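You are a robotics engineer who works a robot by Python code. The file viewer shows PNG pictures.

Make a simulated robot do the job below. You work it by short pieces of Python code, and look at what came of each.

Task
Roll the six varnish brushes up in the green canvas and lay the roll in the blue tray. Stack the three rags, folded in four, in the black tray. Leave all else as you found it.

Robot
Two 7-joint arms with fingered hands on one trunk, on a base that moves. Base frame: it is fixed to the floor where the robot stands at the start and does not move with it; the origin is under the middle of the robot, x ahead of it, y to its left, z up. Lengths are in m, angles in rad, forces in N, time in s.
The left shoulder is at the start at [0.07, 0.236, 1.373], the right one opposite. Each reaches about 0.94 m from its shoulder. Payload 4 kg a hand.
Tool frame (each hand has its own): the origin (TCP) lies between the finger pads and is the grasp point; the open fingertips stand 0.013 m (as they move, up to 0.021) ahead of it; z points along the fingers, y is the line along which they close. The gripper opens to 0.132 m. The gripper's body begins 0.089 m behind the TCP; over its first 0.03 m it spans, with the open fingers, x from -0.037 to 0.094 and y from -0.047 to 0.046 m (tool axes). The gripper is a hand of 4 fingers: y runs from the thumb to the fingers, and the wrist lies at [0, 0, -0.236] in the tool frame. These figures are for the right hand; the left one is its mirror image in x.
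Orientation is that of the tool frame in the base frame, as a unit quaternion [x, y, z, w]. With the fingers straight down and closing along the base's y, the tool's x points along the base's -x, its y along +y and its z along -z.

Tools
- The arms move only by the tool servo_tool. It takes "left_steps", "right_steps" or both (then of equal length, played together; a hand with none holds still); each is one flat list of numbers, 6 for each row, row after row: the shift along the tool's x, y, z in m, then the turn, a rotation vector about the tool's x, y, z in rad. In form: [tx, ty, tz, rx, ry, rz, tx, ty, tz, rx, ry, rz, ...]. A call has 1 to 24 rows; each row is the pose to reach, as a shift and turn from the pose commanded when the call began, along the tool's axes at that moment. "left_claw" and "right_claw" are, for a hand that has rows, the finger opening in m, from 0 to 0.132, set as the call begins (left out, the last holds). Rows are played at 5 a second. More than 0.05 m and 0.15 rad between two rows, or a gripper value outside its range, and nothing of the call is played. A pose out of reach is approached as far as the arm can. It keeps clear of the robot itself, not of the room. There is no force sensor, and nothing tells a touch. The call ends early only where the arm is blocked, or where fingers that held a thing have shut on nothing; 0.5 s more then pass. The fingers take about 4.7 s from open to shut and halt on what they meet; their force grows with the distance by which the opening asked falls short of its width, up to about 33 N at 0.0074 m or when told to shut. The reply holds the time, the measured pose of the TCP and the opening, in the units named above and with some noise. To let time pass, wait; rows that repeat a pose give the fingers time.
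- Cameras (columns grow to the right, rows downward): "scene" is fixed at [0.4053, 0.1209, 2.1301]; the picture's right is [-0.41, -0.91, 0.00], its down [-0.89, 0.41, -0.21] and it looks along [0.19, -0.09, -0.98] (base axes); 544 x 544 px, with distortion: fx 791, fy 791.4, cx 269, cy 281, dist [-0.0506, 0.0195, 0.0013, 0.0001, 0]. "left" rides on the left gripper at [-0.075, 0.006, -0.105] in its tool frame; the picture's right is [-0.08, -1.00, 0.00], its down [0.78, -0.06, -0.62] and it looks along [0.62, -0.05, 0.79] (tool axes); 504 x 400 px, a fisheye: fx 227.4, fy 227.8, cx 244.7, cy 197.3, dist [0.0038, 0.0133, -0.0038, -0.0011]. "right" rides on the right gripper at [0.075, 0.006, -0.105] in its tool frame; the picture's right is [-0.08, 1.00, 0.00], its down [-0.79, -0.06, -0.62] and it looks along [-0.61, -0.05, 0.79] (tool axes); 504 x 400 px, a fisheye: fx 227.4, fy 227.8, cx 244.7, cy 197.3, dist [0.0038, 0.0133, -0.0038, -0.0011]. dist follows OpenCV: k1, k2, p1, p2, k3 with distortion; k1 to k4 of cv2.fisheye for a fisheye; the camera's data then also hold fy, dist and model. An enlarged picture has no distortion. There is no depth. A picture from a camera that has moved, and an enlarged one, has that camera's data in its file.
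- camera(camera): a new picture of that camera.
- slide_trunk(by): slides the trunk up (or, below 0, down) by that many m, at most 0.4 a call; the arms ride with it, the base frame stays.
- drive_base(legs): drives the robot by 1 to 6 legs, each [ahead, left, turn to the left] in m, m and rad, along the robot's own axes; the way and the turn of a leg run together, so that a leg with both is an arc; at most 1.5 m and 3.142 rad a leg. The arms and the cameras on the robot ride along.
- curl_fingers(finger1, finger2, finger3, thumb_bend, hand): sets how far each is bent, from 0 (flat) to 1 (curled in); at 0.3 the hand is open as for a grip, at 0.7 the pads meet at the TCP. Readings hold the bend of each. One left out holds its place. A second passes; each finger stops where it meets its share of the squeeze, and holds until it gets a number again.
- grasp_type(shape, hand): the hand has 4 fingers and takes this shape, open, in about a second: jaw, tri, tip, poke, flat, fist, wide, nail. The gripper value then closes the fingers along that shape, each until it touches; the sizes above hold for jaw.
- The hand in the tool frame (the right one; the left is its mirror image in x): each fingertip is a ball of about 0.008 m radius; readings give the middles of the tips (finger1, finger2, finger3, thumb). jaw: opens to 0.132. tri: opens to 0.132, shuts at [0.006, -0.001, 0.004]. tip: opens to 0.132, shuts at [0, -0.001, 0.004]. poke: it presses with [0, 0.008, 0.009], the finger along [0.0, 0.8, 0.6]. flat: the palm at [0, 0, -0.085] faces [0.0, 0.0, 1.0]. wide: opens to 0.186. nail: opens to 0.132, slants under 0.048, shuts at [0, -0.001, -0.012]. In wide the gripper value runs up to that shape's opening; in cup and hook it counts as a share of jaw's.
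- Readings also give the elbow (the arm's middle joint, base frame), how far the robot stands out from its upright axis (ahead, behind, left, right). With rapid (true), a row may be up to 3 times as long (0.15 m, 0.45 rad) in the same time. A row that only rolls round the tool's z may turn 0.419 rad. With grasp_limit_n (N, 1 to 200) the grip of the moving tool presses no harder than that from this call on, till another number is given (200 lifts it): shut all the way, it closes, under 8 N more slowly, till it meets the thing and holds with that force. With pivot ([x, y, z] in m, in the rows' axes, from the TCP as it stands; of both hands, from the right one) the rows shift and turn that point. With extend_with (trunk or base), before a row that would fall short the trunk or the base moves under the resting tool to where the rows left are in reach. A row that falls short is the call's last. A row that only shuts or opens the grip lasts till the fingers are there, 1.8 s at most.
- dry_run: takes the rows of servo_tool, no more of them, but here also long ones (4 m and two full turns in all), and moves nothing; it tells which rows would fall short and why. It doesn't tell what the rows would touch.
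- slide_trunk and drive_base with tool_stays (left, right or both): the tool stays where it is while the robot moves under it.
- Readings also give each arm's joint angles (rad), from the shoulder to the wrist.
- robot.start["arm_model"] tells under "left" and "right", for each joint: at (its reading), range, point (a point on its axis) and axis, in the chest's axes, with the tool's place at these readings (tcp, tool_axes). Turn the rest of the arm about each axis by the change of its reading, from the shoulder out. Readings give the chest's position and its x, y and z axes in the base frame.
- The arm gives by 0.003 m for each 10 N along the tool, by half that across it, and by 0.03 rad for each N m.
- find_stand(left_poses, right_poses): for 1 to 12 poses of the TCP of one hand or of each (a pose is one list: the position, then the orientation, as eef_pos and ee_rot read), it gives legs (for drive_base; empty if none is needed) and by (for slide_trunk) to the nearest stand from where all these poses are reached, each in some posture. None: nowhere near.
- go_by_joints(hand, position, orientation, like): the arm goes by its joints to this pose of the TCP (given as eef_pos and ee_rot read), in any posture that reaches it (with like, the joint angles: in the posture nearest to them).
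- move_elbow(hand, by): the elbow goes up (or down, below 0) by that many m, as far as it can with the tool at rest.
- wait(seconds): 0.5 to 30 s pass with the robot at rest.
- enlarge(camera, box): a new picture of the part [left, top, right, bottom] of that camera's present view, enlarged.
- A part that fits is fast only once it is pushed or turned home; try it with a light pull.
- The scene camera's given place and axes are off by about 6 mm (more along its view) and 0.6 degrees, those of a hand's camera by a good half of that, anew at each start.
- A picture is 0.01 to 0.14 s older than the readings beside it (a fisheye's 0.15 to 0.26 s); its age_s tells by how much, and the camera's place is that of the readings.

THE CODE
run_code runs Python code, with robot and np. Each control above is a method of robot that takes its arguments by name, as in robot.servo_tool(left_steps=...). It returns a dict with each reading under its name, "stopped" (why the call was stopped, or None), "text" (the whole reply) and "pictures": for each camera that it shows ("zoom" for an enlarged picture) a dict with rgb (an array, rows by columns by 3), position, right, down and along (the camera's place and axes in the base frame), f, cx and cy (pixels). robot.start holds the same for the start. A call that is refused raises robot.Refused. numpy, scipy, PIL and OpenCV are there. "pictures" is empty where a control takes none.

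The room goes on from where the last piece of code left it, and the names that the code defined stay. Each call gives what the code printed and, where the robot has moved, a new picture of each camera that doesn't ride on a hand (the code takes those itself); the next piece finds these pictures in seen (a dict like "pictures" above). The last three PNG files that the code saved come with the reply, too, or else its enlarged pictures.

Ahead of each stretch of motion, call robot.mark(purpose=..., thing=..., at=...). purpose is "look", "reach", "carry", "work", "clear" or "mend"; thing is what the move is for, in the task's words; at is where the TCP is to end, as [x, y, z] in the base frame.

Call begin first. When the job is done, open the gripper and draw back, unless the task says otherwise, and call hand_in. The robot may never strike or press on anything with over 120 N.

Request:
begin()

```text
The code runs in /workdir/runs/start0.
clock: 0.0
left_eef_pos: [0.4644, 0.1393, 1.0106]
left_ee_rot: [0.001, 1.0, 0.003, -0.002]
left_width: 0.1319
left_shape: jaw
left_bend: [0.3, 0.3, 0.3, 0.3]
left_fingertips: [[-0.0231, 0.0737, 0.0054], [0.0002, 0.0737, 0.0044], [0.0231, 0.0747, 0.0052], [0.0002, -0.0756, 0.0038]]
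left_joint angles: [1.761, 0.545, -1.974, 1.967, -1.234, 0.035, -1.749]
left_elbow: [0.379, 0.3911, 1.4191]
right_eef_pos: [0.4392, -0.2002, 0.908]
right_ee_rot: [-0.002, 1.0, 0.001, 0.002]
right_width: 0.1319
right_shape: jaw
right_bend: [0.3, 0.3, 0.3, 0.3]
right_fingertips: [[0.0225, 0.0743, 0.005], [0.0, 0.0741, 0.0044], [-0.0229, 0.0737, 0.0054], [0.0005, -0.0754, 0.0041]]
right_joint angles: [-0.012, -0.012, -0.08, 2.012, -0.028, -1.995, -1.468]
right_elbow: [0.0971, -0.2291, 1.0252]
trunk travel left (down, up): [-0.852, 0.088]
robot x, y, heading: [0.0037, -0.003, 0.0]
stands out: [0.57, 0.29, 0.47, 0.29]
chest position: [0.0042, 0.0002, 1.3722]
chest axes: [[1.0, 0.0, -0.003], [0.0, 1.0, -0.0003], [0.003, 0.0003, 1.0]]
at 0 s; pictures: scene
```

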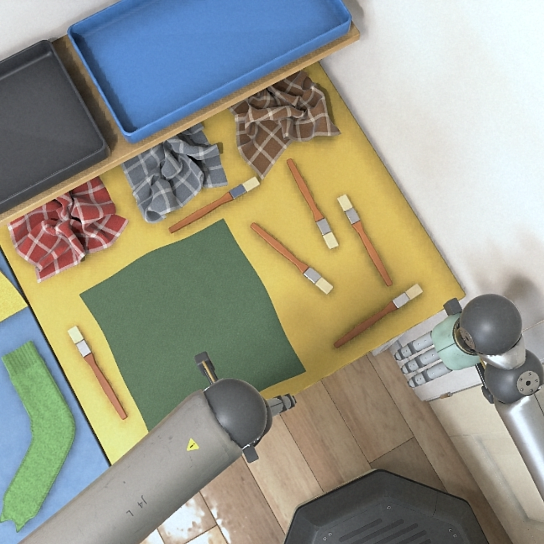

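```python
import json
print(robot.start.keys())
for k,v in robot.start.items():
    if k not in ('pictures','text'): print(k, v)
from PIL import Image
def save(p,name,scale=1):
    im=Image.fromarray(p['rgb'])
    if scale!=1: im=im.resize((int(im.width*scale),int(im.height*scale)),Image.LANCZOS)
    im.save(name)
P={}
for c in ['scene','left','right']:
    r=robot.camera(camera=c); P[c]=r['pictures'][c]
    print(c,{k:v for k,v in P[c].items() if k!='rgb'})
save(P['scene'],'s.png',2);save(P['left'],'l.png',2);save(P['right'],'r.png',2)
```

```text
dict_keys(['stopped', 'text', 'clock', 'left_eef_pos', 'left_ee_rot', 'left_width', 'left_shape', 'left_bend', 'left_fingertips', 'left_joint angles', 'left_elbow', 'right_eef_pos', 'right_ee_rot', 'right_width', 'right_shape', 'right_bend', 'right_fingertips', 'right_joint angles', 'right_elbow', 'trunk travel left (down, up)', 'robot x, y, heading', 'stands out', 'chest position', 'chest axes', 'pictures', 'arm_model'])
stopped None
clock 0.0
left_eef_pos [0.4644, 0.1393, 1.0106]
left_ee_rot [0.001, 1.0, 0.003, -0.002]
left_width 0.1319
left_shape jaw
left_bend [0.3, 0.3, 0.3, 0.3]
left_fingertips [[-0.0231, 0.0737, 0.0054], [0.0002, 0.0737, 0.0044], [0.0231, 0.0747, 0.0052], [0.0002, -0.0756, 0.0038]]
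left_joint angles [1.761, 0.545, -1.974, 1.967, -1.234, 0.035, -1.749]
left_elbow [0.379, 0.3911, 1.4191]
right_eef_pos [0.4392, -0.2002, 0.908]
right_ee_rot [-0.002, 1.0, 0.001, 0.002]
right_width 0.1319
right_shape jaw
right_bend [0.3, 0.3, 0.3, 0.3]
right_fingertips [[0.0225, 0.0743, 0.005], [0.0, 0.0741, 0.0044], [-0.0229, 0.0737, 0.0054], [0.0005, -0.0754, 0.0041]]
right_joint angles [-0.012, -0.012, -0.08, 2.012, -0.028, -1.995, -1.468]
right_elbow [0.0971, -0.2291, 1.0252]
trunk travel left (down, up) [-0.852, 0.088]
robot x, y, heading [0.0037, -0.003, 0.0]
stands out [0.57, 0.29, 0.47, 0.29]
chest position [0.0042, 0.0002, 1.3722]
chest axes [[1.0, 0.0, -0.003], [0.0, 1.0, -0.0003], [0.003, 0.0003, 1.0]]
arm_model {'left': {'at': [1.76104, 0.54524, -1.97379, 1.96716, -1.23465, 0.0356, -1.74865], 'range': [[-1.15192, 2.96706], [-0.40143, 2.56563], [-2.56563, 2.56563], [0.03491, 2.51327], [-1.46608, 1.46608], [-2.00713, 2.00713], [-3.00197, 3.00197]], 'point': [[0.0659, 0.1619, 0.0005], [0.0659, 0.2351, 0.0005], [0.1533, 0.2892, 0.0177], [0.3744, 0.3906, 0.0484], [0.455, 0.1367, -0.044], [0.4579, 0.1376, -0.1224], [0.458, 0.1379, -0.1774]], 'axis': [[0.0, -1.0, -0.0003], [-0.192, -0.0003, 0.9814], [-0.8391, -0.5186, -0.1643], [-0.0229, 0.3355, -0.9417], [-0.9839, -0.1747, -0.0383], [-0.175, 0.9846, 0.0048], [-0.0018, -0.0053, 1.0]], 'slides': [False, False, False, False, False, False, False], 'tcp': [0.4583, 0.1389, -0.3588], 'tool_axes': [[-1.0, 0.0019, -0.0018], [0.0019, 1.0, 0.0053], [0.0018, 0.0053, -1.0]]}, 'right': {'at': [-0.01239, -0.01204, -0.08046, 2.01202, -0.0274, -1.99474, -1.46869], 'range': [[-1.15192, 2.96706], [-0.40143, 2.56563], [-2.56563, 2.56563], [0.03491, 2.51327], [-1.46608, 1.46608], [-2.00713, 2.00713], [-3.00197, 3.00197]], 'point': [[0.0659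, -0.1626, 0.0004], [0.0659, -0.2359, 0.0004], [0.0649, -0.2346, -0.1038], [0.0939, -0.2291, -0.3472], [0.3606, -0.2088, -0.2581], [0.4315, -0.2013, -0.2252], [0.432, -0.2012, -0.2802]], 'axis': [[0.0, -1.0, -0.0003], [-1.0, 0.0, 0.0094], [-0.0094, 0.0124, -0.9999], [0.0803, -0.9967, -0.0131], [0.4172, 0.0455, -0.9077], [0.1051, -0.9945, -0.0016], [0.009, 0.0025, -1.0]], 'slides': [False, False, False, False, False, False, False], 'tcp': [0.4336, -0.2007, -0.4615], 'tool_axes': [[-1.0, -0.0031, -0.009], [-0.0031, 1.0, 0.0025], [0.009, 0.0025, -1.0]]}}
scene {'position': array([0.4053, 0.1209, 2.1301]), 'right': array([-0.4149, -0.9099,  0.    ]), 'down': array([-0.8889,  0.4054, -0.2132]), 'along': array([ 0.194 , -0.0884, -0.977 ]), 'f': 791.0, 'cx': 269.0, 'cy': 281.0, 'fy': 791.4, 'dist': array([-0.0506,  0.0195,  0.0013,  0.0001,  0.    ]), 'model': 'radial', 'age_s': 0.067}
left {'position': array([0.5401, 0.1449, 1.1148]), 'right': array([ 0.0751, -0.9971, -0.0051]), 'down': array([-0.7832, -0.0621,  0.6187]), 'along': array([-0.6173, -0.0424, -0.7856]), 'f': 227.4, 'cx': 244.7, 'cy': 197.3, 'fy': 227.8, 'dist': array([ 0.0038,  0.0133, -0.0038, -0.0011]), 'model': 'fisheye', 'age_s': 0.188}
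right {'position': array([ 0.364 , -0.1957,  1.0124]), 'right': array([0.0745, 0.9972, 0.0023]), 'down': array([ 0.7827, -0.0599,  0.6196]), 'along': array([ 0.618 , -0.0444, -0.785 ]), 'f': 227.4, 'cx': 244.7, 'cy': 197.3, 'fy': 227.8, 'dist': array([ 0.0038,  0.0133, -0.0038, -0.0011]), 'model': 'fisheye', 'age_s': 0.238}
at 0 s; pictures: s.png, l.png, r.png
```

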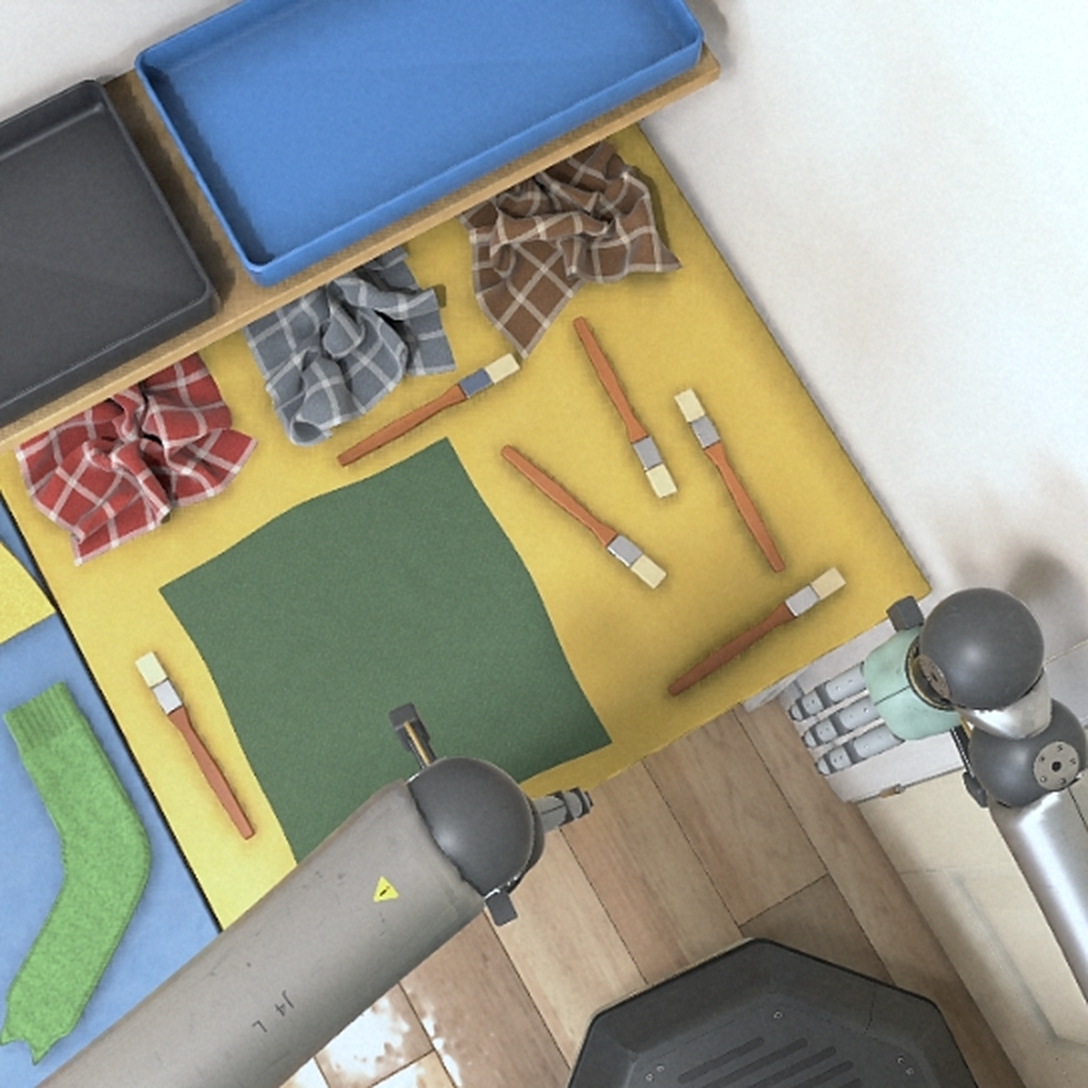

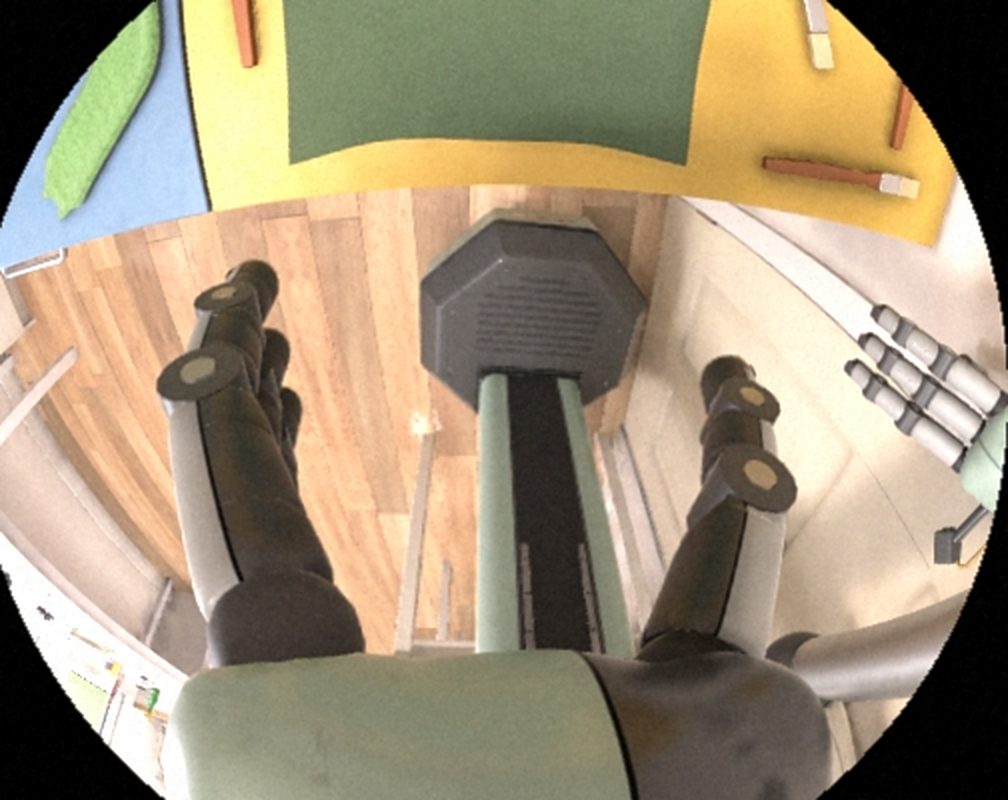

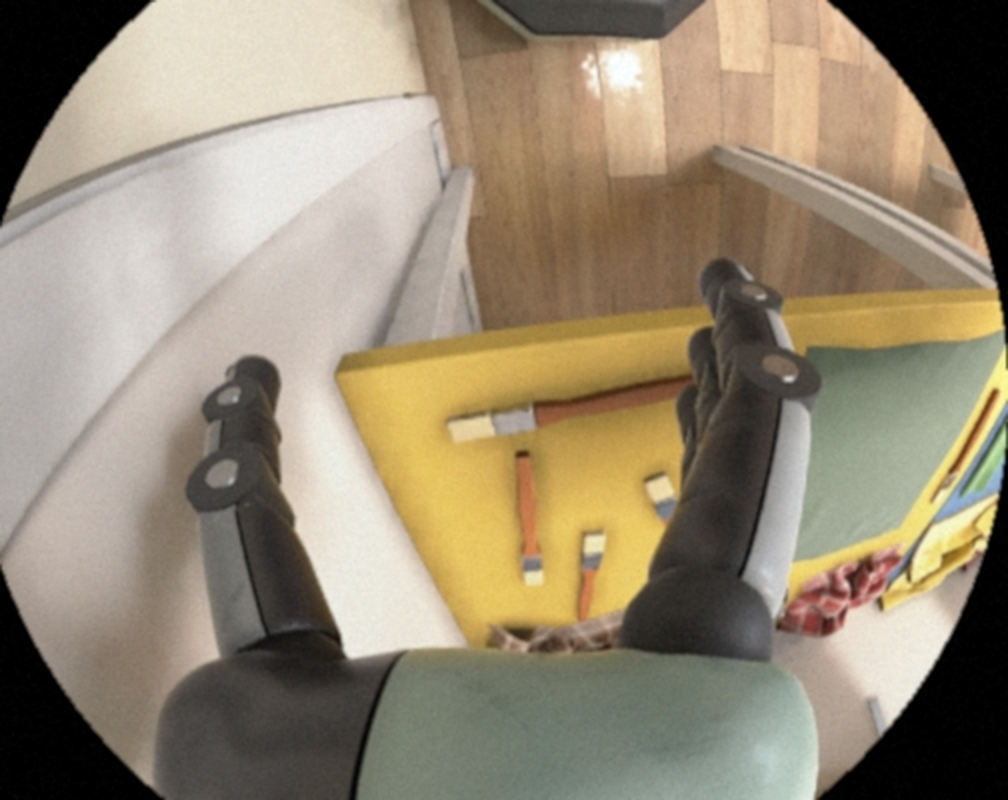

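```python
import cv2
from scipy.spatial.transform import Rotation as R
def ray(p,u,v):
    K=np.array([[p['f'],0,p['cx']],[0,p.get('fy',p['f']),p['cy']],[0,0,1.]])
    pt=np.array([[[u,v]]],float)
    m=p.get('model')
    if m=='fisheye':
        xd=(u-p['cx'])/p['f']; yd=(v-p['cy'])/p['fy']; td=np.hypot(xd,yd); t=td; k=p['dist']
        for _ in range(20):
            t=td/(1+k[0]*t**2+k[1]*t**4+k[2]*t**6+k[3]*t**8)
        s=np.sin(t)/max(td,1e-9); c=np.array([xd*s,yd*s,np.cos(t)])
    elif m=='radial':
        x,y=cv2.undistortPoints(pt,K,np.array(p['dist']))[0,0]; c=np.array([x,y,1])
    else:
        c=np.array([(u-p['cx'])/p['f'],(v-p['cy'])/p.get('fy',p['f']),1])
    d=c[0]*np.array(p['right'])+c[1]*np.array(p['down'])+c[2]*np.array(p['along'])
    return np.array(p['position']),d/np.linalg.norm(d)
def onz(p,u,v,z):
    o,d=ray(p,u,v); return o+d*(z-o[2])/d[2]
def proj(p,X):
    X=np.asarray(X,float); D=X-np.array(p['position'])
    c=np.stack([D@p['right'],D@p['down'],D@p['along']],-1)
    m=p.get('model'); fy=p.get('fy',p['f'])
    if m=='fisheye':
        r=np.hypot(c[...,0],c[...,1]); t=np.arctan2(r,c[...,2]); k=p['dist']
        td=t*(1+k[0]*t**2+k[1]*t**4+k[2]*t**6+k[3]*t**8); s=td/np.maximum(r,1e-9)
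        x=c[...,0]*s;y=c[...,1]*s
    else:
        x=c[...,0]/c[...,2];y=c[...,1]/c[...,2]
        if m=='radial':
            k1,k2,p1,p2,k3=p['dist']; r2=x*x+y*y; s=1+k1*r2+k2*r2**2+k3*r2**3
            x,y=x*s+2*p1*x*y+p2*(r2+2*x*x), y*s+p1*(r2+2*y*y)+2*p2*x*y
    return np.stack([x*p['f']+p['cx'],y*fy+p['cy']],-1)
def tri(*obs):
    A=np.zeros((3,3));b=np.zeros(3);rs=[]
    for p,u,v in obs:
        o,d=ray(p,u,v);M=np.eye(3)-np.outer(d,d);A+=M;b+=M@o;rs.append((o,M))
    X=np.linalg.solve(A,b)
    return X.round(4),[round(float(np.linalg.norm(M@(X-o))),4) for o,M in rs]
s,l,r_=P['scene'],P['left'],P['right']
h=lambda p,u,v:(p,u/2-.25,v/2-.25)
print('table corner',tri(h(s,930,593),h(l,936,246),h(r_,336,372)))
print('canvas near right',tri(h(s,610,743),h(l,686,164),h(r_,808,347)))
print('brush handle end',tri(h(s,672,690),h(l,764,162)))
print('brush bristle',tri(h(s,840,576),h(l,918,188),h(r_,449,431)))
print('left brush end',tri(h(s,249,836),h(l,250,66)))
print('brush3 end',tri(h(s,778,570),h(l,897,148),h(r_,523,453)))
print('brush2 tip',tri(h(s,660,582),h(l,824,68),h(r_,655,476)))
Z=[]
for box in ([0,0,272,272],[200,0,472,272],[0,200,272,472]):
    Z.append(robot.enlarge(camera='scene',box=box)['pictures']['zoom']); print(Z[-1]['rgb'].shape)
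```

```text
table corner (array([ 0.509 , -0.2975,  0.797 ]), [0.0037, 0.0036, 0.0013])
canvas near right (array([0.5075, 0.0066, 0.7966]), [0.0051, 0.0024, 0.0028])
brush handle end (array([ 0.5242, -0.0572,  0.7985]), [0.0019, 0.0019])
brush bristle (array([ 0.5541, -0.2325,  0.8023]), [0.0041, 0.0024, 0.0031])
left brush end (array([0.5618, 0.3183, 0.7872]), [0.0026, 0.0026])
brush3 end (array([ 0.5791, -0.187 ,  0.8023]), [0.0034, 0.0014, 0.0025])
brush2 tip (array([ 0.6127, -0.0901,  0.8017]), [0.0038, 0.0011, 0.0029])
(544, 544, 3)
(544, 544, 3)
(544, 544, 3)
at 0 s; pictures: 005_zoom.png, 006_zoom.png, 007_zoom.png
```

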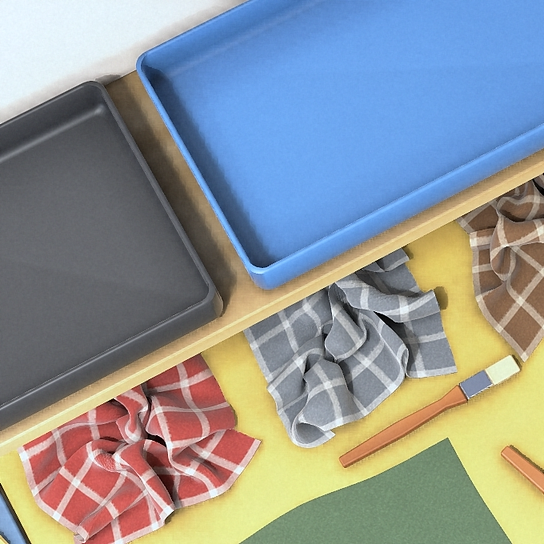

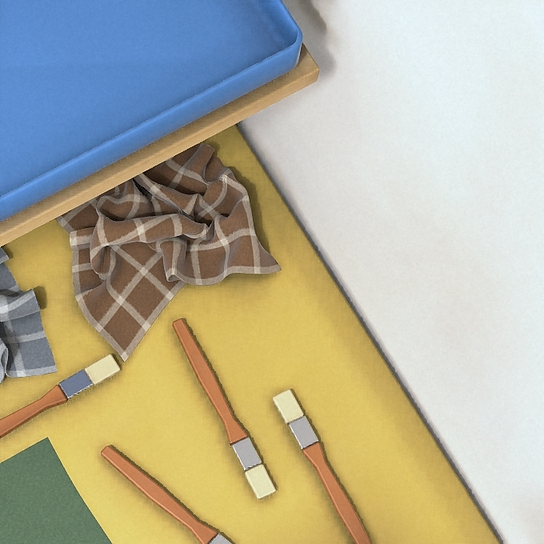

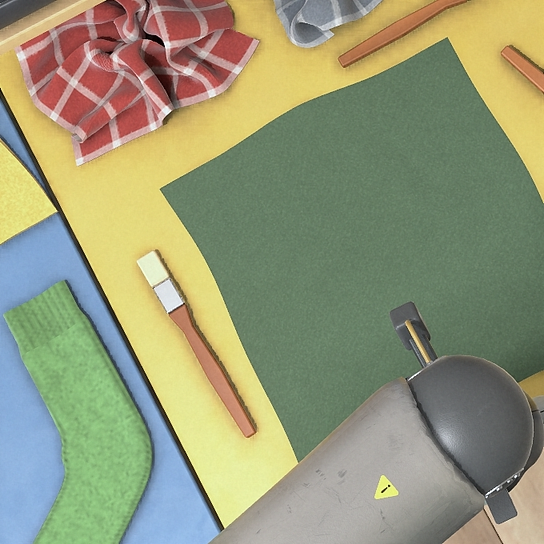

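```python
ZT=0.795
def ortho(ps,z,x0,x1,y0,y1,ppm=1400,grid=0.05,name='o.png',pts=None):
    if isinstance(ps,dict): ps=[ps]
    H=int((x1-x0)*ppm);W=int((y1-y0)*ppm)
    xs=x1-(np.arange(H)+.5)/ppm; ys=y1-(np.arange(W)+.5)/ppm
    X=np.stack([*np.meshgrid(xs,ys,indexing='ij'),np.full((H,W),z)],-1)
    im=np.zeros((H,W,3),np.uint8)
    for p in ps:
        uv=proj(p,X).astype(np.float32)
        ok=(uv[...,0]>=0)&(uv[...,0]<=p['rgb'].shape[1]-1)&(uv[...,1]>=0)&(uv[...,1]<=p['rgb'].shape[0]-1)
        t=cv2.remap(np.ascontiguousarray(p['rgb']),uv[...,0],uv[...,1],cv2.INTER_CUBIC)
        im[ok]=t[ok]
    raw=im.copy()
    if grid:
        ov=im.copy()
        for x in np.arange(np.ceil(x0/grid)*grid,x1,grid):
            r=int((x1-x)*ppm); cv2.line(ov,(0,r),(W,r),(255,255,255),1); cv2.putText(im,'%.2f'%x,(2,r-2),0,0.42,(255,0,255),1);cv2.putText(ov,'%.2f'%x,(2,r-2),0,0.42,(255,0,255),1)
        for y in np.arange(np.ceil(y0/grid)*grid,y1,grid):
            c=int((y1-y)*ppm); cv2.line(ov,(c,0),(c,H),(255,255,255),1); cv2.putText(im,'%.2f'%y,(c+2,12),0,0.42,(255,0,255),1);cv2.putText(ov,'%.2f'%y,(c+2,12),0,0.42,(255,0,255),1)
        im=cv2.addWeighted(im,.7,ov,.3,0)
    if pts is not None:
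        for q in pts: cv2.drawMarker(im,(int((y1-q[1])*ppm),int((x1-q[0])*ppm)),(0,255,255),cv2.MARKER_CROSS,12,1)
    if name: Image.fromarray(im).save(name)
    return raw
def hires(boxes=None):
    if boxes is None:
        boxes=[[a,b,a+200,b+200] for b in (0,172,344) for a in (0,172,344)]
    return [robot.enlarge(camera='scene',box=b)['pictures']['zoom'] for b in boxes]
H0=hires()
ortho([s]+H0,ZT,0.4,1.25,-0.4,0.6,ppm=1200);
```

```text
at 0 s; pictures: o.png
```

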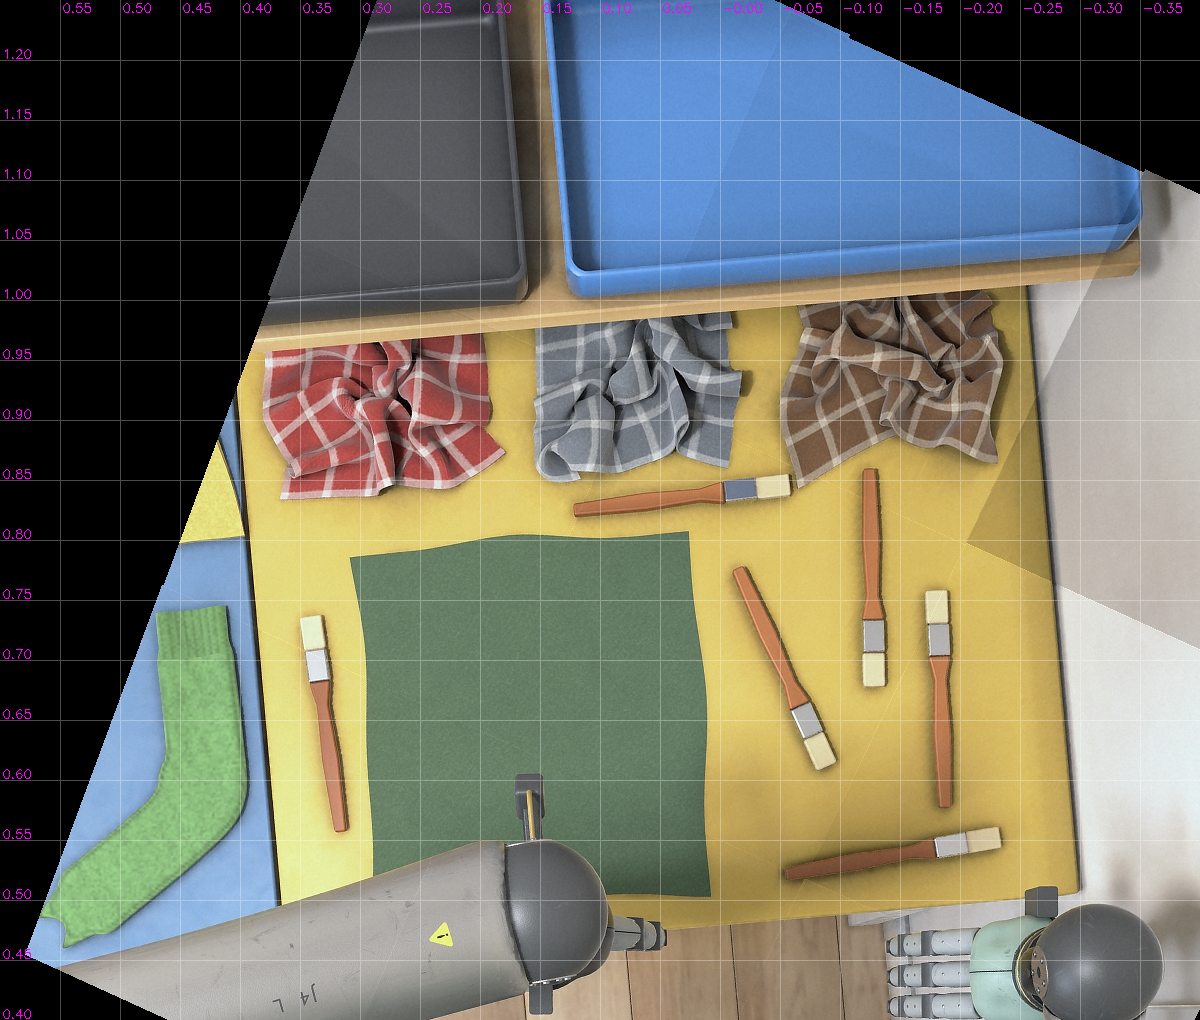

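```python
z1=robot.enlarge(camera='right',box=[210,160,360,260])['pictures']['zoom']
z2=robot.enlarge(camera='right',box=[330,230,504,340])['pictures']['zoom']
z3=robot.enlarge(camera='left',box=[370,50,480,130])['pictures']['zoom']
print('leg feet', onz(r_,358,77,0), onz(r_,233,86,0), onz(r_,466,85,0), 'wall foot',onz(r_,215,47,0),onz(r_,240,160,0),onz(l,333,100,0),onz(l,312,215,0))
print(robot.dry_run(left_steps=[-0.2,0,0.1,0,0,0])['text'])
print(robot.dry_run(right_steps=[-0.6,0,-0.2,0,0,0]))
```

```text
leg feet [0.50227507 0.31628097 0.        ] [ 0.54405387 -0.25781296  0.        ] [0.43123154 1.09163345 0.        ] wall foot [ 0.36268377 -0.31656822  0.        ] [ 0.91972925 -0.25878861  0.        ] [ 0.32606156 -0.31536933  0.        ] [-0.45319148 -0.38697968  0.        ]
every row is in reach
left fingertips at the last pose, as now bent (base frame): [[0.686, 0.213, 0.906], [0.663, 0.213, 0.906], [0.64, 0.213, 0.906], [0.663, 0.063, 0.906]]
{'stopped': None, 'text': 'right hand would fall short: row 1 (row 1: joint 6 at its end (1 is at the shoulder); short by 0.594 m and 0.0 rad; no clear posture reaches the last pose from here; it does with the base 0.45 m ahead and 0.0 to the left; with extend_with the robot looks for a place from which the rows are in reach)\nright fingertips at the last pose, as now bent (base frame): [[1.014, -0.125, 1.106], [1.037, -0.125, 1.106], [1.06, -0.125, 1.106], [1.038, -0.274, 1.107]]', 'right hand would fall short': 'row 1 (row 1: joint 6 at its end (1 is at the shoulder); short by 0.594 m and 0.0 rad; no clear posture reaches the last pose from here; it does with the base 0.45 m ahead and 0.0 to the left; with extend_with the robot looks for a place from which the rows are in reach)', 'right fingertips at the last pose, as now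 bent (base frame)': [[1.014, -0.125, 1.106], [1.037, -0.125, 1.106], [1.06, -0.125, 1.106], [1.038, -0.274, 1.107]], 'pictures': {}}
at 0 s; pictures: scene, 017_zoom.png, 018_zoom.png, 019_zoom.png
```

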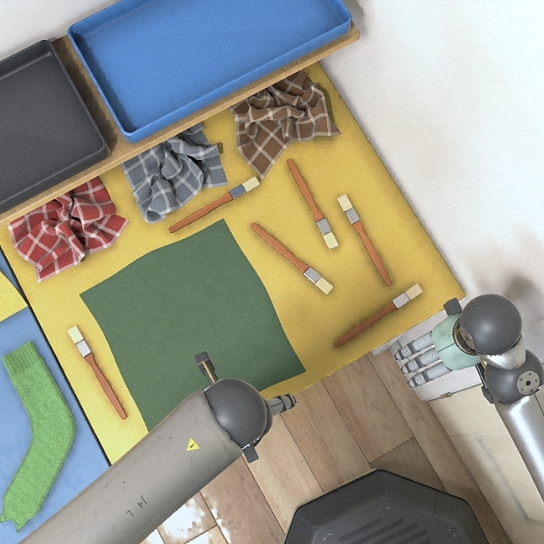

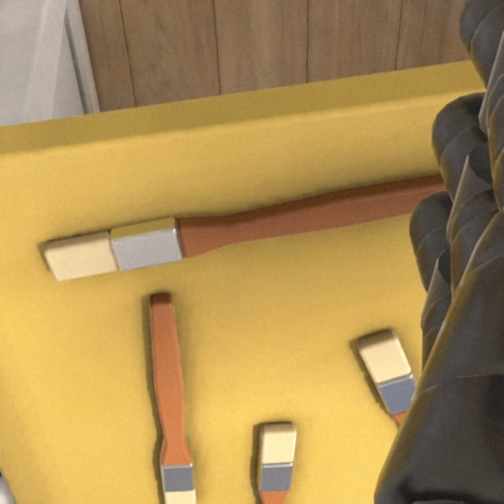

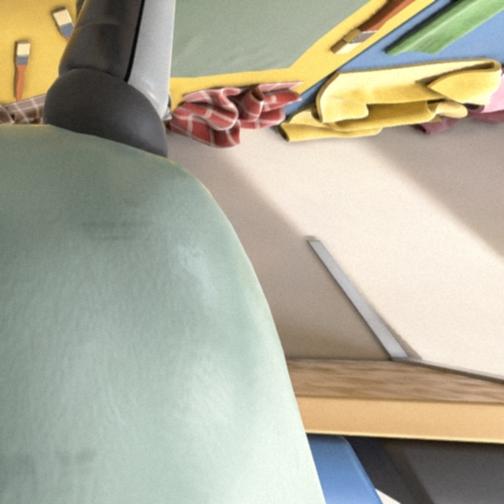

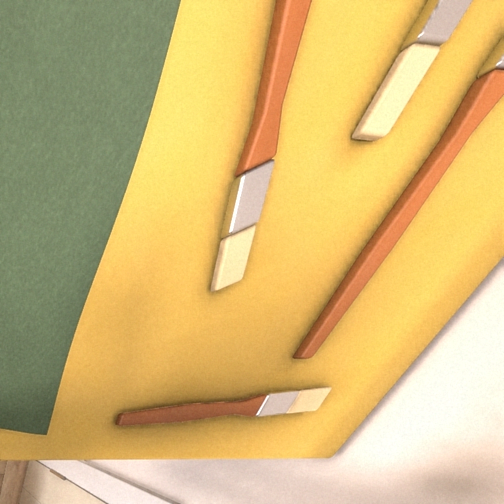

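```python
z4=robot.enlarge(camera='right',box=[400,270,504,380])['pictures']['zoom']
z5=robot.enlarge(camera='right',box=[0,250,140,400])['pictures']['zoom']
z6=robot.enlarge(camera='right',box=[235,195,285,245])['pictures']['zoom']
for z in (z4,z5,z6): print({k:v for k,v in z.items() if k!='rgb'})
```

```text
{'position': array([ 0.364 , -0.1957,  1.0124]), 'right': array([0.0745, 0.9972, 0.0023]), 'down': array([ 0.7827, -0.0599,  0.6196]), 'along': array([ 0.618 , -0.0444, -0.785 ]), 'f': 287.9, 'cx': -113.6, 'cy': -113.6, 'age_s': 0.238}
{'position': array([ 0.364 , -0.1957,  1.0124]), 'right': array([0.0745, 0.9972, 0.0023]), 'down': array([ 0.7827, -0.0599,  0.6196]), 'along': array([ 0.618 , -0.0444, -0.785 ]), 'f': 266.6, 'cx': 571.5, 'cy': -67.9, 'age_s': 0.238}
{'position': array([ 0.364 , -0.1957,  1.0124]), 'right': array([0.0745, 0.9972, 0.0023]), 'down': array([ 0.7827, -0.0599,  0.6196]), 'along': array([ 0.618 , -0.0444, -0.785 ]), 'f': 1880.2, 'cx': 121.9, 'cy': 59.8, 'age_s': 0.238}
at 0 s; pictures: 023_zoom.png, 024_zoom.png, 025_zoom.png
```

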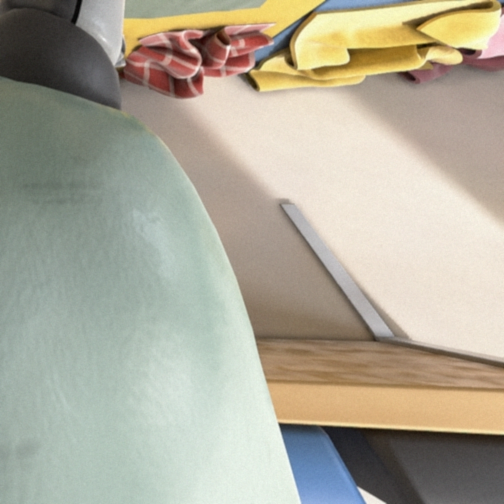

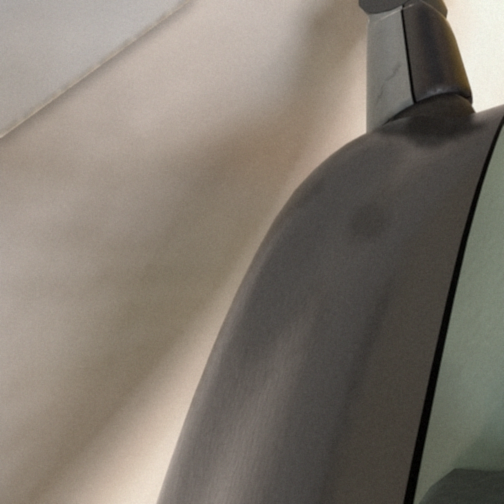

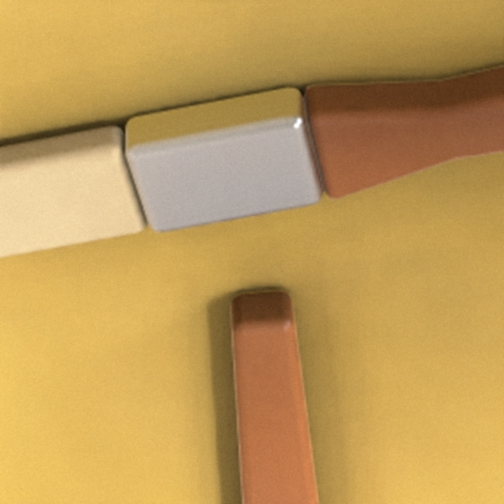

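```python
def line2(p,a,b,q,c,d):
    o1,d1=ray(p,*a);_,d2=ray(p,*b);n1=np.cross(d1,d2)
    o2,e1=ray(q,*c);_,e2=ray(q,*d);n2=np.cross(e1,e2)
    out=[]
    for dd in (d1,d2): out.append(o1+dd*((o2-o1)@n2)/(dd@n2))
    return np.round(out,4)
# shelf top front edge
print('shelf top edge',line2(Z[0],(0,428),(544,157),z4,(280,423),(503,433)))
print('shelf low edge',line2(Z[0],(0,453),(544,175),z4,(270,381),(503,390)))
print('shelf corner', onz(Z[1],318,67,1.10),onz(Z[1],318,67,1.05))
# ferrule thickness
a=onz(z6,210,103,ZT); print(a)
o,d=ray(z6,215,138); t=(a[0]-o[0])/d[0]; print(o+t*d)
a=onz(z6,262,291,ZT); o,d=ray(z6,262,330); t=(a[0]-o[0])/d[0]; print(a,o+t*d)
```

```text
shelf top edge [[ 0.8497  0.3256  1.0986]
 [ 0.8786 -0.0998  1.0982]]
shelf low edge [[ 0.8401  0.3354  1.0809]
 [ 0.8741 -0.0978  1.0798]]
shelf corner [ 0.88898646 -0.2428697   1.1       ] [ 0.91246411 -0.26052671  1.05      ]
[ 0.54439398 -0.19543222  0.795     ]
[ 0.54439398 -0.19501452  0.80308925]
[ 0.58482291 -0.18878535  0.795     ] [ 0.58482291 -0.18931063  0.80365118]
at 0 s; pictures: none, as the robot has not moved
```

```python
from scipy.optimize import least_squares
AM=robot.start['arm_model']
def fk(side,q):
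    m=AM[side]; Rm=np.eye(3); t=np.zeros(3); pts=[]
    for i in range(7):
        p=np.array(m['point'][i]); a=np.array(m['axis'][i]); a/=np.linalg.norm(a)
        pts.append(Rm@p+t)
        Ri=R.from_rotvec(a*(q[i]-m['at'][i])).as_matrix()
        t=t+Rm@(p-Ri@p); Rm=Rm@Ri
    return Rm@np.array(m['tcp'])+t, Rm@np.array(m['tool_axes']).T, np.array(pts)
def ori(yaw,lean=0,side_lean=0):
    """yaw: direction of tool y (deg); lean>0: wrist toward the robot (-x of table); side_lean>0: wrist to the left"""
    a=np.radians(yaw); y=np.array([np.cos(a),np.sin(a),0]); z=np.array([0,0,-1.]); x=np.cross(y,z)
    M=np.stack([x,y,z],1)
    return (R.from_rotvec(-np.radians(side_lean)*EX)*R.from_rotvec(-np.radians(lean)*EY)).as_matrix()@M
PHI=np.radians(4.2); EX=np.array([np.cos(PHI),np.sin(PHI),0]); EY=np.array([-np.sin(PHI),np.cos(PHI),0]); EZ=np.array([0,0,1.])
def iks(side,pos,M,chest,Rc=np.eye(3),n=24,seed=0):
    lo,hi=np.array(AM[side]['range']).T; rng=np.random.default_rng(seed); out=[]
    pc=Rc.T@(np.array(pos)-chest); Mc=Rc.T@M
    def f(q):
        p,Q,_=fk(side,q); return np.r_[p-pc,0.3*R.from_matrix(Q@Mc.T).as_rotvec()]
    for k in range(n):
        r=least_squares(f,lo+(hi-lo)*(0.15+0.7*rng.random(7)),bounds=(lo,hi),max_nfev=60)
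        if np.linalg.norm(r.fun)<1e-3:
            out.append((r.x,Rc@fk(side,r.x)[2][3]+chest))
    out.sort(key=lambda o:o[1][2]); return out
np.set_printoptions(precision=3,suppress=True,linewidth=160)
chest=np.array([0.14,0.13,1.42])
for side,pos,M in [('right',(0.67,-0.184,0.81),ori(90)),('right',(0.70,0.15,0.83),ori(4)),('right',(0.70,0.09,0.82),ori(184,-15)),('right',(0.62,0.09,0.82),ori(184,65)),('left',(0.65,0.33,0.81),ori(96)),('left',(0.70,0.15,0.83),ori(184)),('left',(0.70,0.15,0.83),ori(4))]:
    o=iks(side,pos,M,chest,n=14); print(side,pos,len(o))
    for q,e in o[::3]: print('   ',q,e)
ortho([s]+H0,1.10,0.8,1.2,-0.3,0.5,ppm=1300);
```

```text
right (0.67, -0.184, 0.81) 8
    [ 0.236  0.048  0.175  1.29  -0.108 -1.533 -1.644] [ 0.318 -0.128  1.091]
    [ 0.639  0.571 -0.767  1.04  -1.267 -0.704  0.038] [ 0.406 -0.275  1.19 ]
    [ 1.042  0.667 -1.648  1.134 -1.027 -0.2    0.428] [ 0.458 -0.296  1.272]
right (0.7, 0.15, 0.83) 4
    [ 0.542 -0.186 -0.424  0.871 -0.484 -1.423  0.865] [ 0.406 -0.029  1.145]
    [ 1.247 -0.213 -2.237  0.677 -0.941  0.225  2.573] [ 0.517 -0.008  1.297]
right (0.7, 0.09, 0.82) 6
    [ 0.908 -0.211 -0.258  0.17  -0.57  -1.313 -2.361] [ 0.491 -0.025  1.237]
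    [ 0.89  -0.352 -0.02   0.166  0.571 -1.31   2.851] [0.479 0.014 1.24 ]
right (0.62, 0.09, 0.82) 7
    [-0.184  0.103 -0.804  1.402  0.689 -0.119 -2.936] [ 0.165 -0.119  1.074]
    [ 0.096  0.268 -1.312  1.34   0.992 -0.377 -2.607] [ 0.248 -0.169  1.08 ]
    [-0.413 -0.389 -0.062  1.458  0.011  0.063  2.728] [0.107 0.028 1.114]
left (0.65, 0.33, 0.81) 5
    [ 0.353 -0.262  0.071  1.153  1.33  -1.293  0.379] [0.353 0.277 1.116]
    [ 0.994  0.524 -1.582  1.237 -1.104 -0.359 -2.408] [0.472 0.512 1.249]
left (0.7, 0.15, 0.83) 5
    [ 0.859 -0.02  -0.961  0.664 -1.201 -0.851 -1.219] [0.481 0.333 1.208]
    [ 1.044 -0.017 -1.505  0.676 -1.186 -0.372 -0.899] [0.507 0.328 1.249]
left (0.7, 0.15, 0.83) 6
    [ 0.519 -0.118 -0.366  0.938 -0.673 -1.437  1.113] [0.403 0.313 1.137]
    [ 0.505 -0.376 -0.241  0.831  0.944 -1.327 -0.46 ] [0.389 0.231 1.156]
at 0 s; pictures: o.png
```

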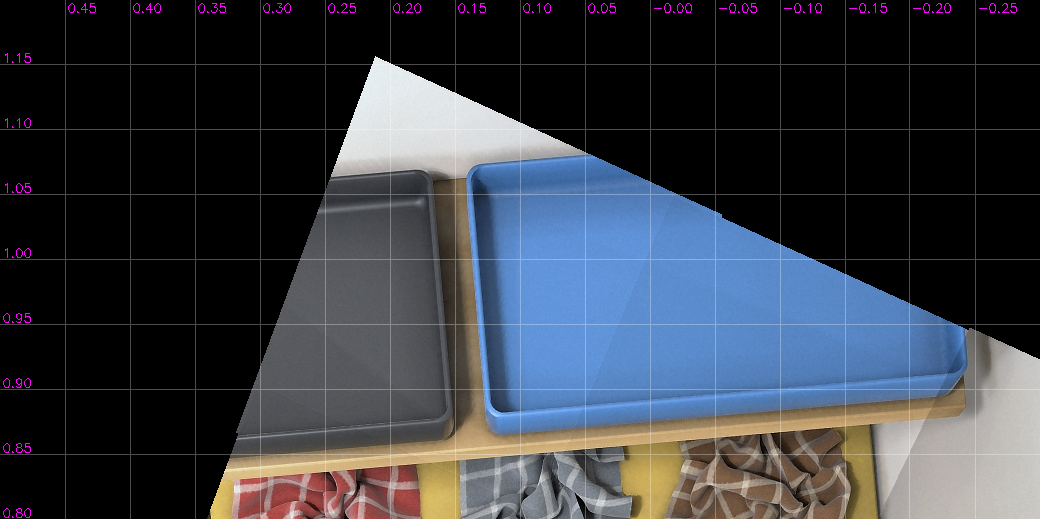

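```python
from scipy.spatial.transform import Slerp
CMD={}; LAST={}
def pose_of(r,side): return np.array(r[side+'_eef_pos']), R.from_quat(r[side+'_ee_rot']).as_matrix()
def measure(n=4):
    rs=[robot.camera(camera='left') for _ in range(n)]
    out={}
    for side in ('left','right'):
        out[side]=(np.mean([r[side+'_eef_pos'] for r in rs],0), R.from_quat([r[side+'_ee_rot'] for r in rs]).mean().as_matrix())
    return out
def show(r,sides=('left','right')):
    print('t',r.get('clock'),'stopped',r.get('stopped'))
    for side in sides:
        if side+'_eef_pos' not in r: continue
        p,M=pose_of(r,side); e=''
        if side in CMD: e='err mm %s rot %.3f'%(((p-CMD[side][0])*1000).round(1),R.from_matrix(M@CMD[side][1].T).magnitude())
        print(' ',side,p.round(4).tolist(),e,'w',r[side+'_width'],'elbow',r[side+'_elbow'],'q',r[side+'_joint angles'])
robot.mark(purpose='reach',thing='varnish brushes',at=[0.63,-0.06,0.908])
r=robot.drive_base(legs=[[0.18,0.10,0.075]])
print(r['text'])
print(robot.camera(camera='left')['text'])
```

```text
clock: 2.3
left_eef_pos: [0.6317, 0.2829, 1.0104]
left_ee_rot: [-0.036, 0.999, 0.002, -0.003]
left_width: 0.1319
left_shape: jaw
left_bend: [0.3, 0.3, 0.3, 0.3]
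left_fingertips: [[-0.0231, 0.0737, 0.0054], [0.0002, 0.0737, 0.0044], [0.0231, 0.0747, 0.0052], [0.0002, -0.0756, 0.0038]]
left_joint angles: [1.761, 0.545, -1.974, 1.969, -1.236, 0.037, -1.747]
left_elbow: [0.5279, 0.527, 1.42]
right_eef_pos: [0.6319, -0.0574, 0.9079]
right_ee_rot: [-0.038, 0.999, 0.001, 0.001]
right_width: 0.1319
right_shape: jaw
right_bend: [0.3, 0.3, 0.3, 0.3]
right_fingertips: [[0.0225, 0.0743, 0.005], [0.0, 0.0741, 0.0044], [-0.0229, 0.0737, 0.0054], [0.0005, -0.0754, 0.0041]]
right_joint angles: [-0.012, -0.012, -0.082, 2.012, -0.028, -1.995, -1.468]
right_elbow: [0.2929, -0.1118, 1.0249]
trunk travel left (down, up): [-0.852, 0.088]
robot x, y, heading: [0.1816, 0.1122, 0.073]
stands out: [0.57, 0.29, 0.47, 0.29]
chest position: [0.1835, 0.1105, 1.3721]
chest axes: [[0.9972, 0.0741, -0.0034], [-0.0741, 0.9973, -0.0005], [0.0033, 0.0007, 1.0]]
taken
at 2 s; pictures: scene
```

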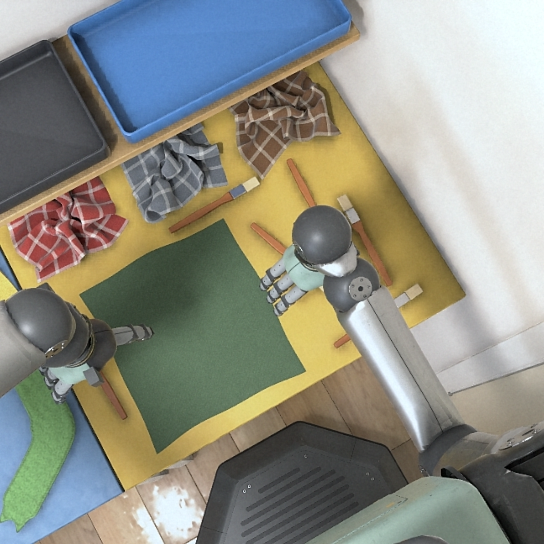

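```python
LAST=r
def snap(c): return robot.camera(camera=c)['pictures'][c]
def zoom(c,box): return robot.enlarge(camera=c,box=[int(b) for b in box])['pictures']['zoom']
l1=snap('left'); r1=snap('right'); s1=snap('scene')
LAST1=r
save(l1,'l.png',2);save(r1,'r.png',2)
H1=hires()
ortho([s1]+H1,ZT,0.4,1.05,-0.35,0.45,ppm=1500);
```

```text
at 2 s; pictures: l.png, r.png, o.png
```

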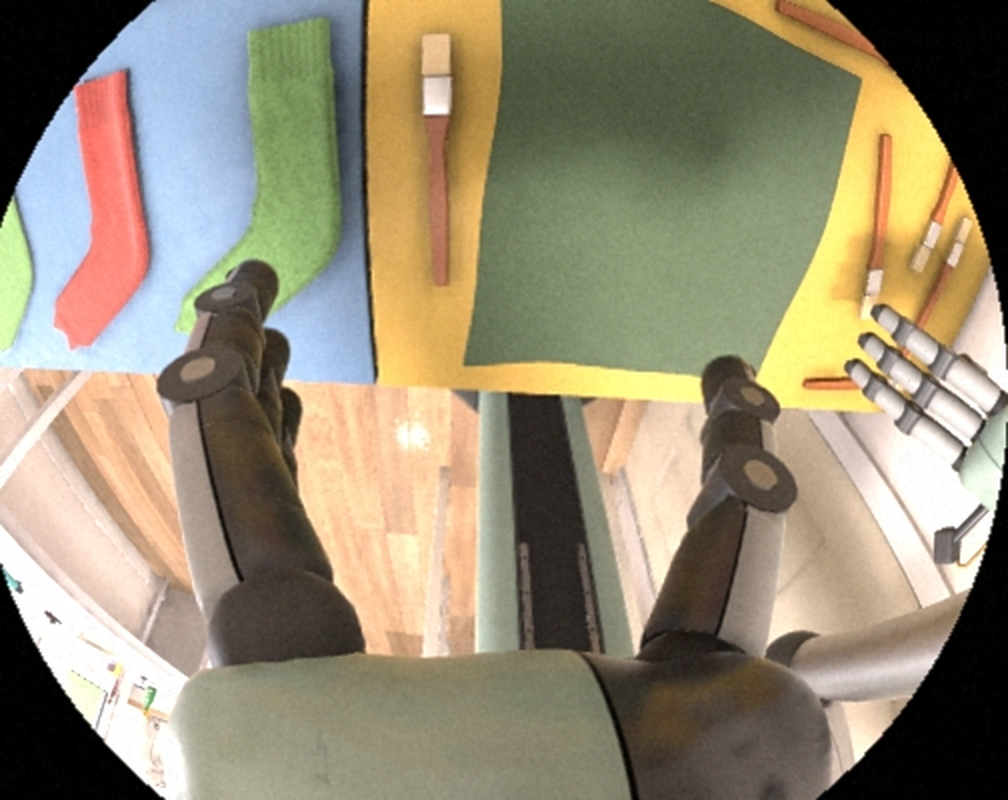

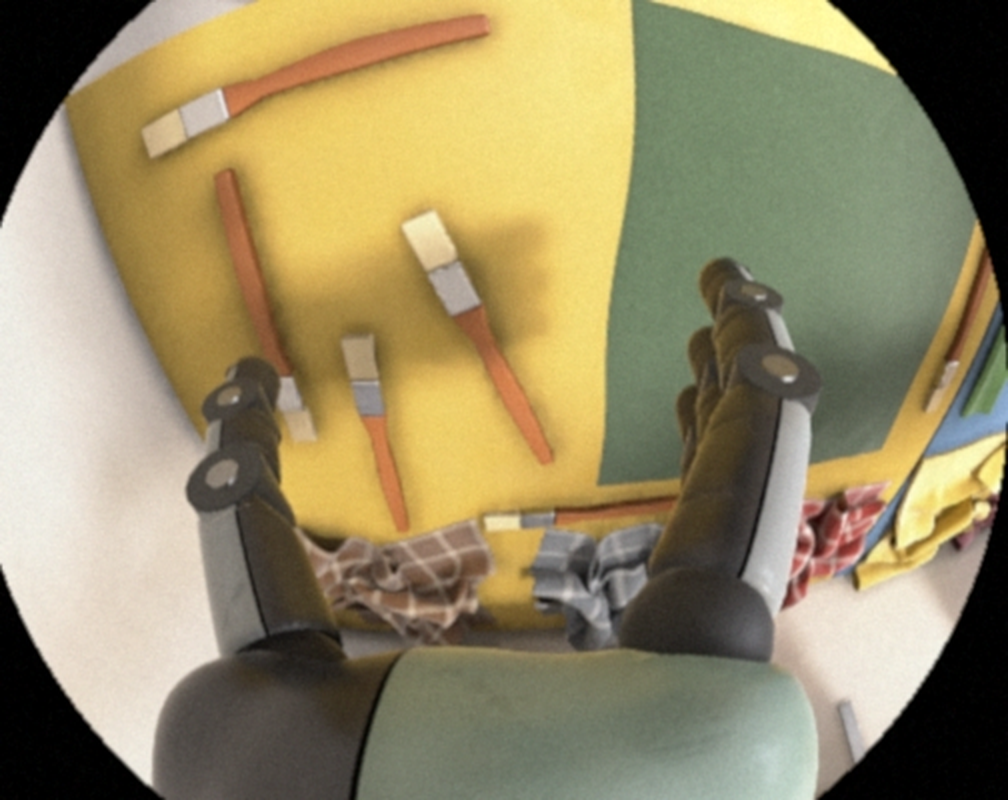

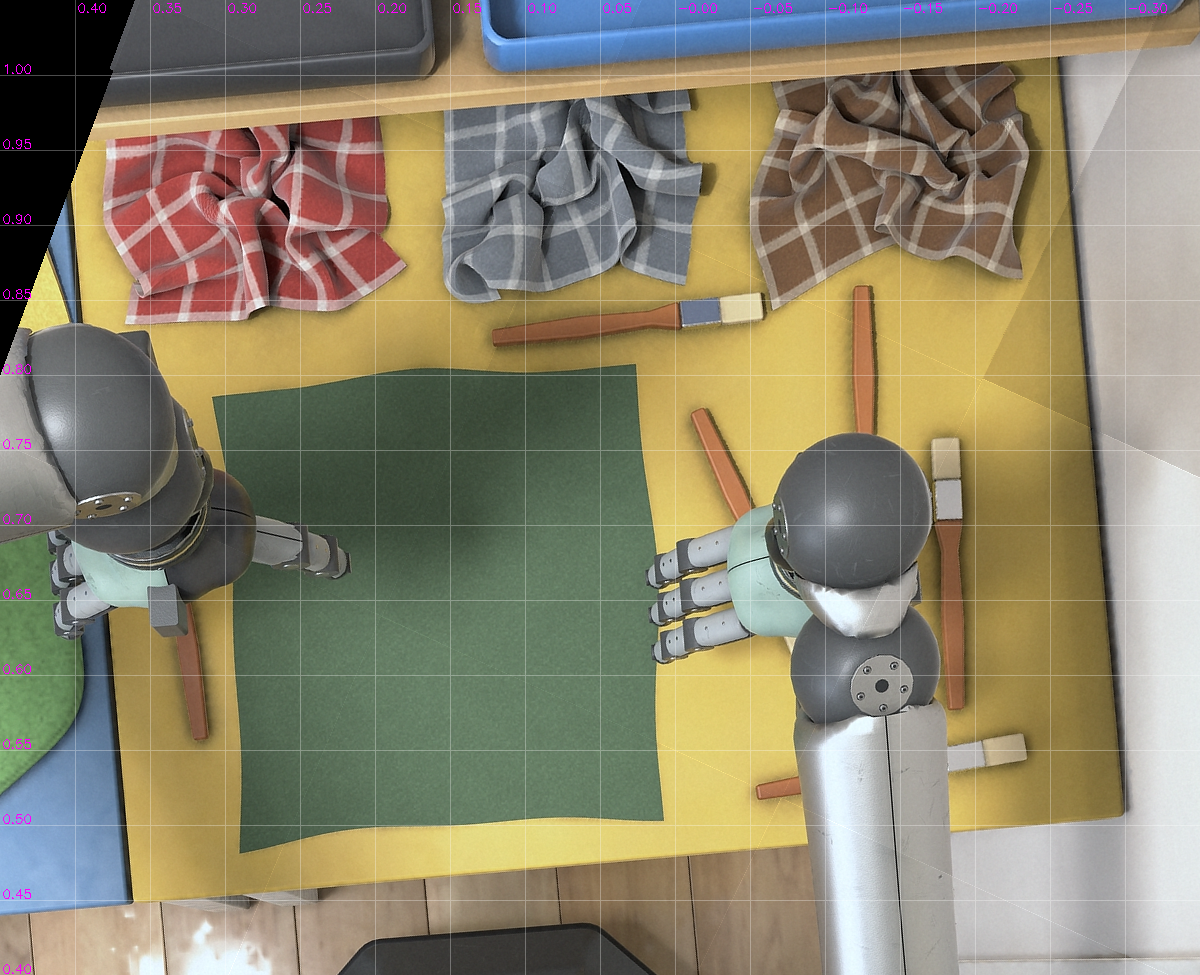

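```python
def hres(c):
    return [zoom(c,[a,b,a+170,b+170]) for b in (0,130) for a in (20,167,314)]
L1=hres('left');R1=hres('right')
ortho([l1]+L1,ZT,0.4,1.05,-0.35,0.45,ppm=1500,name='ol.png');
ortho([r1]+R1,ZT,0.4,1.05,-0.35,0.45,ppm=1500,name='or.png');
```

```text
at 2 s; pictures: ol.png, or.png
```

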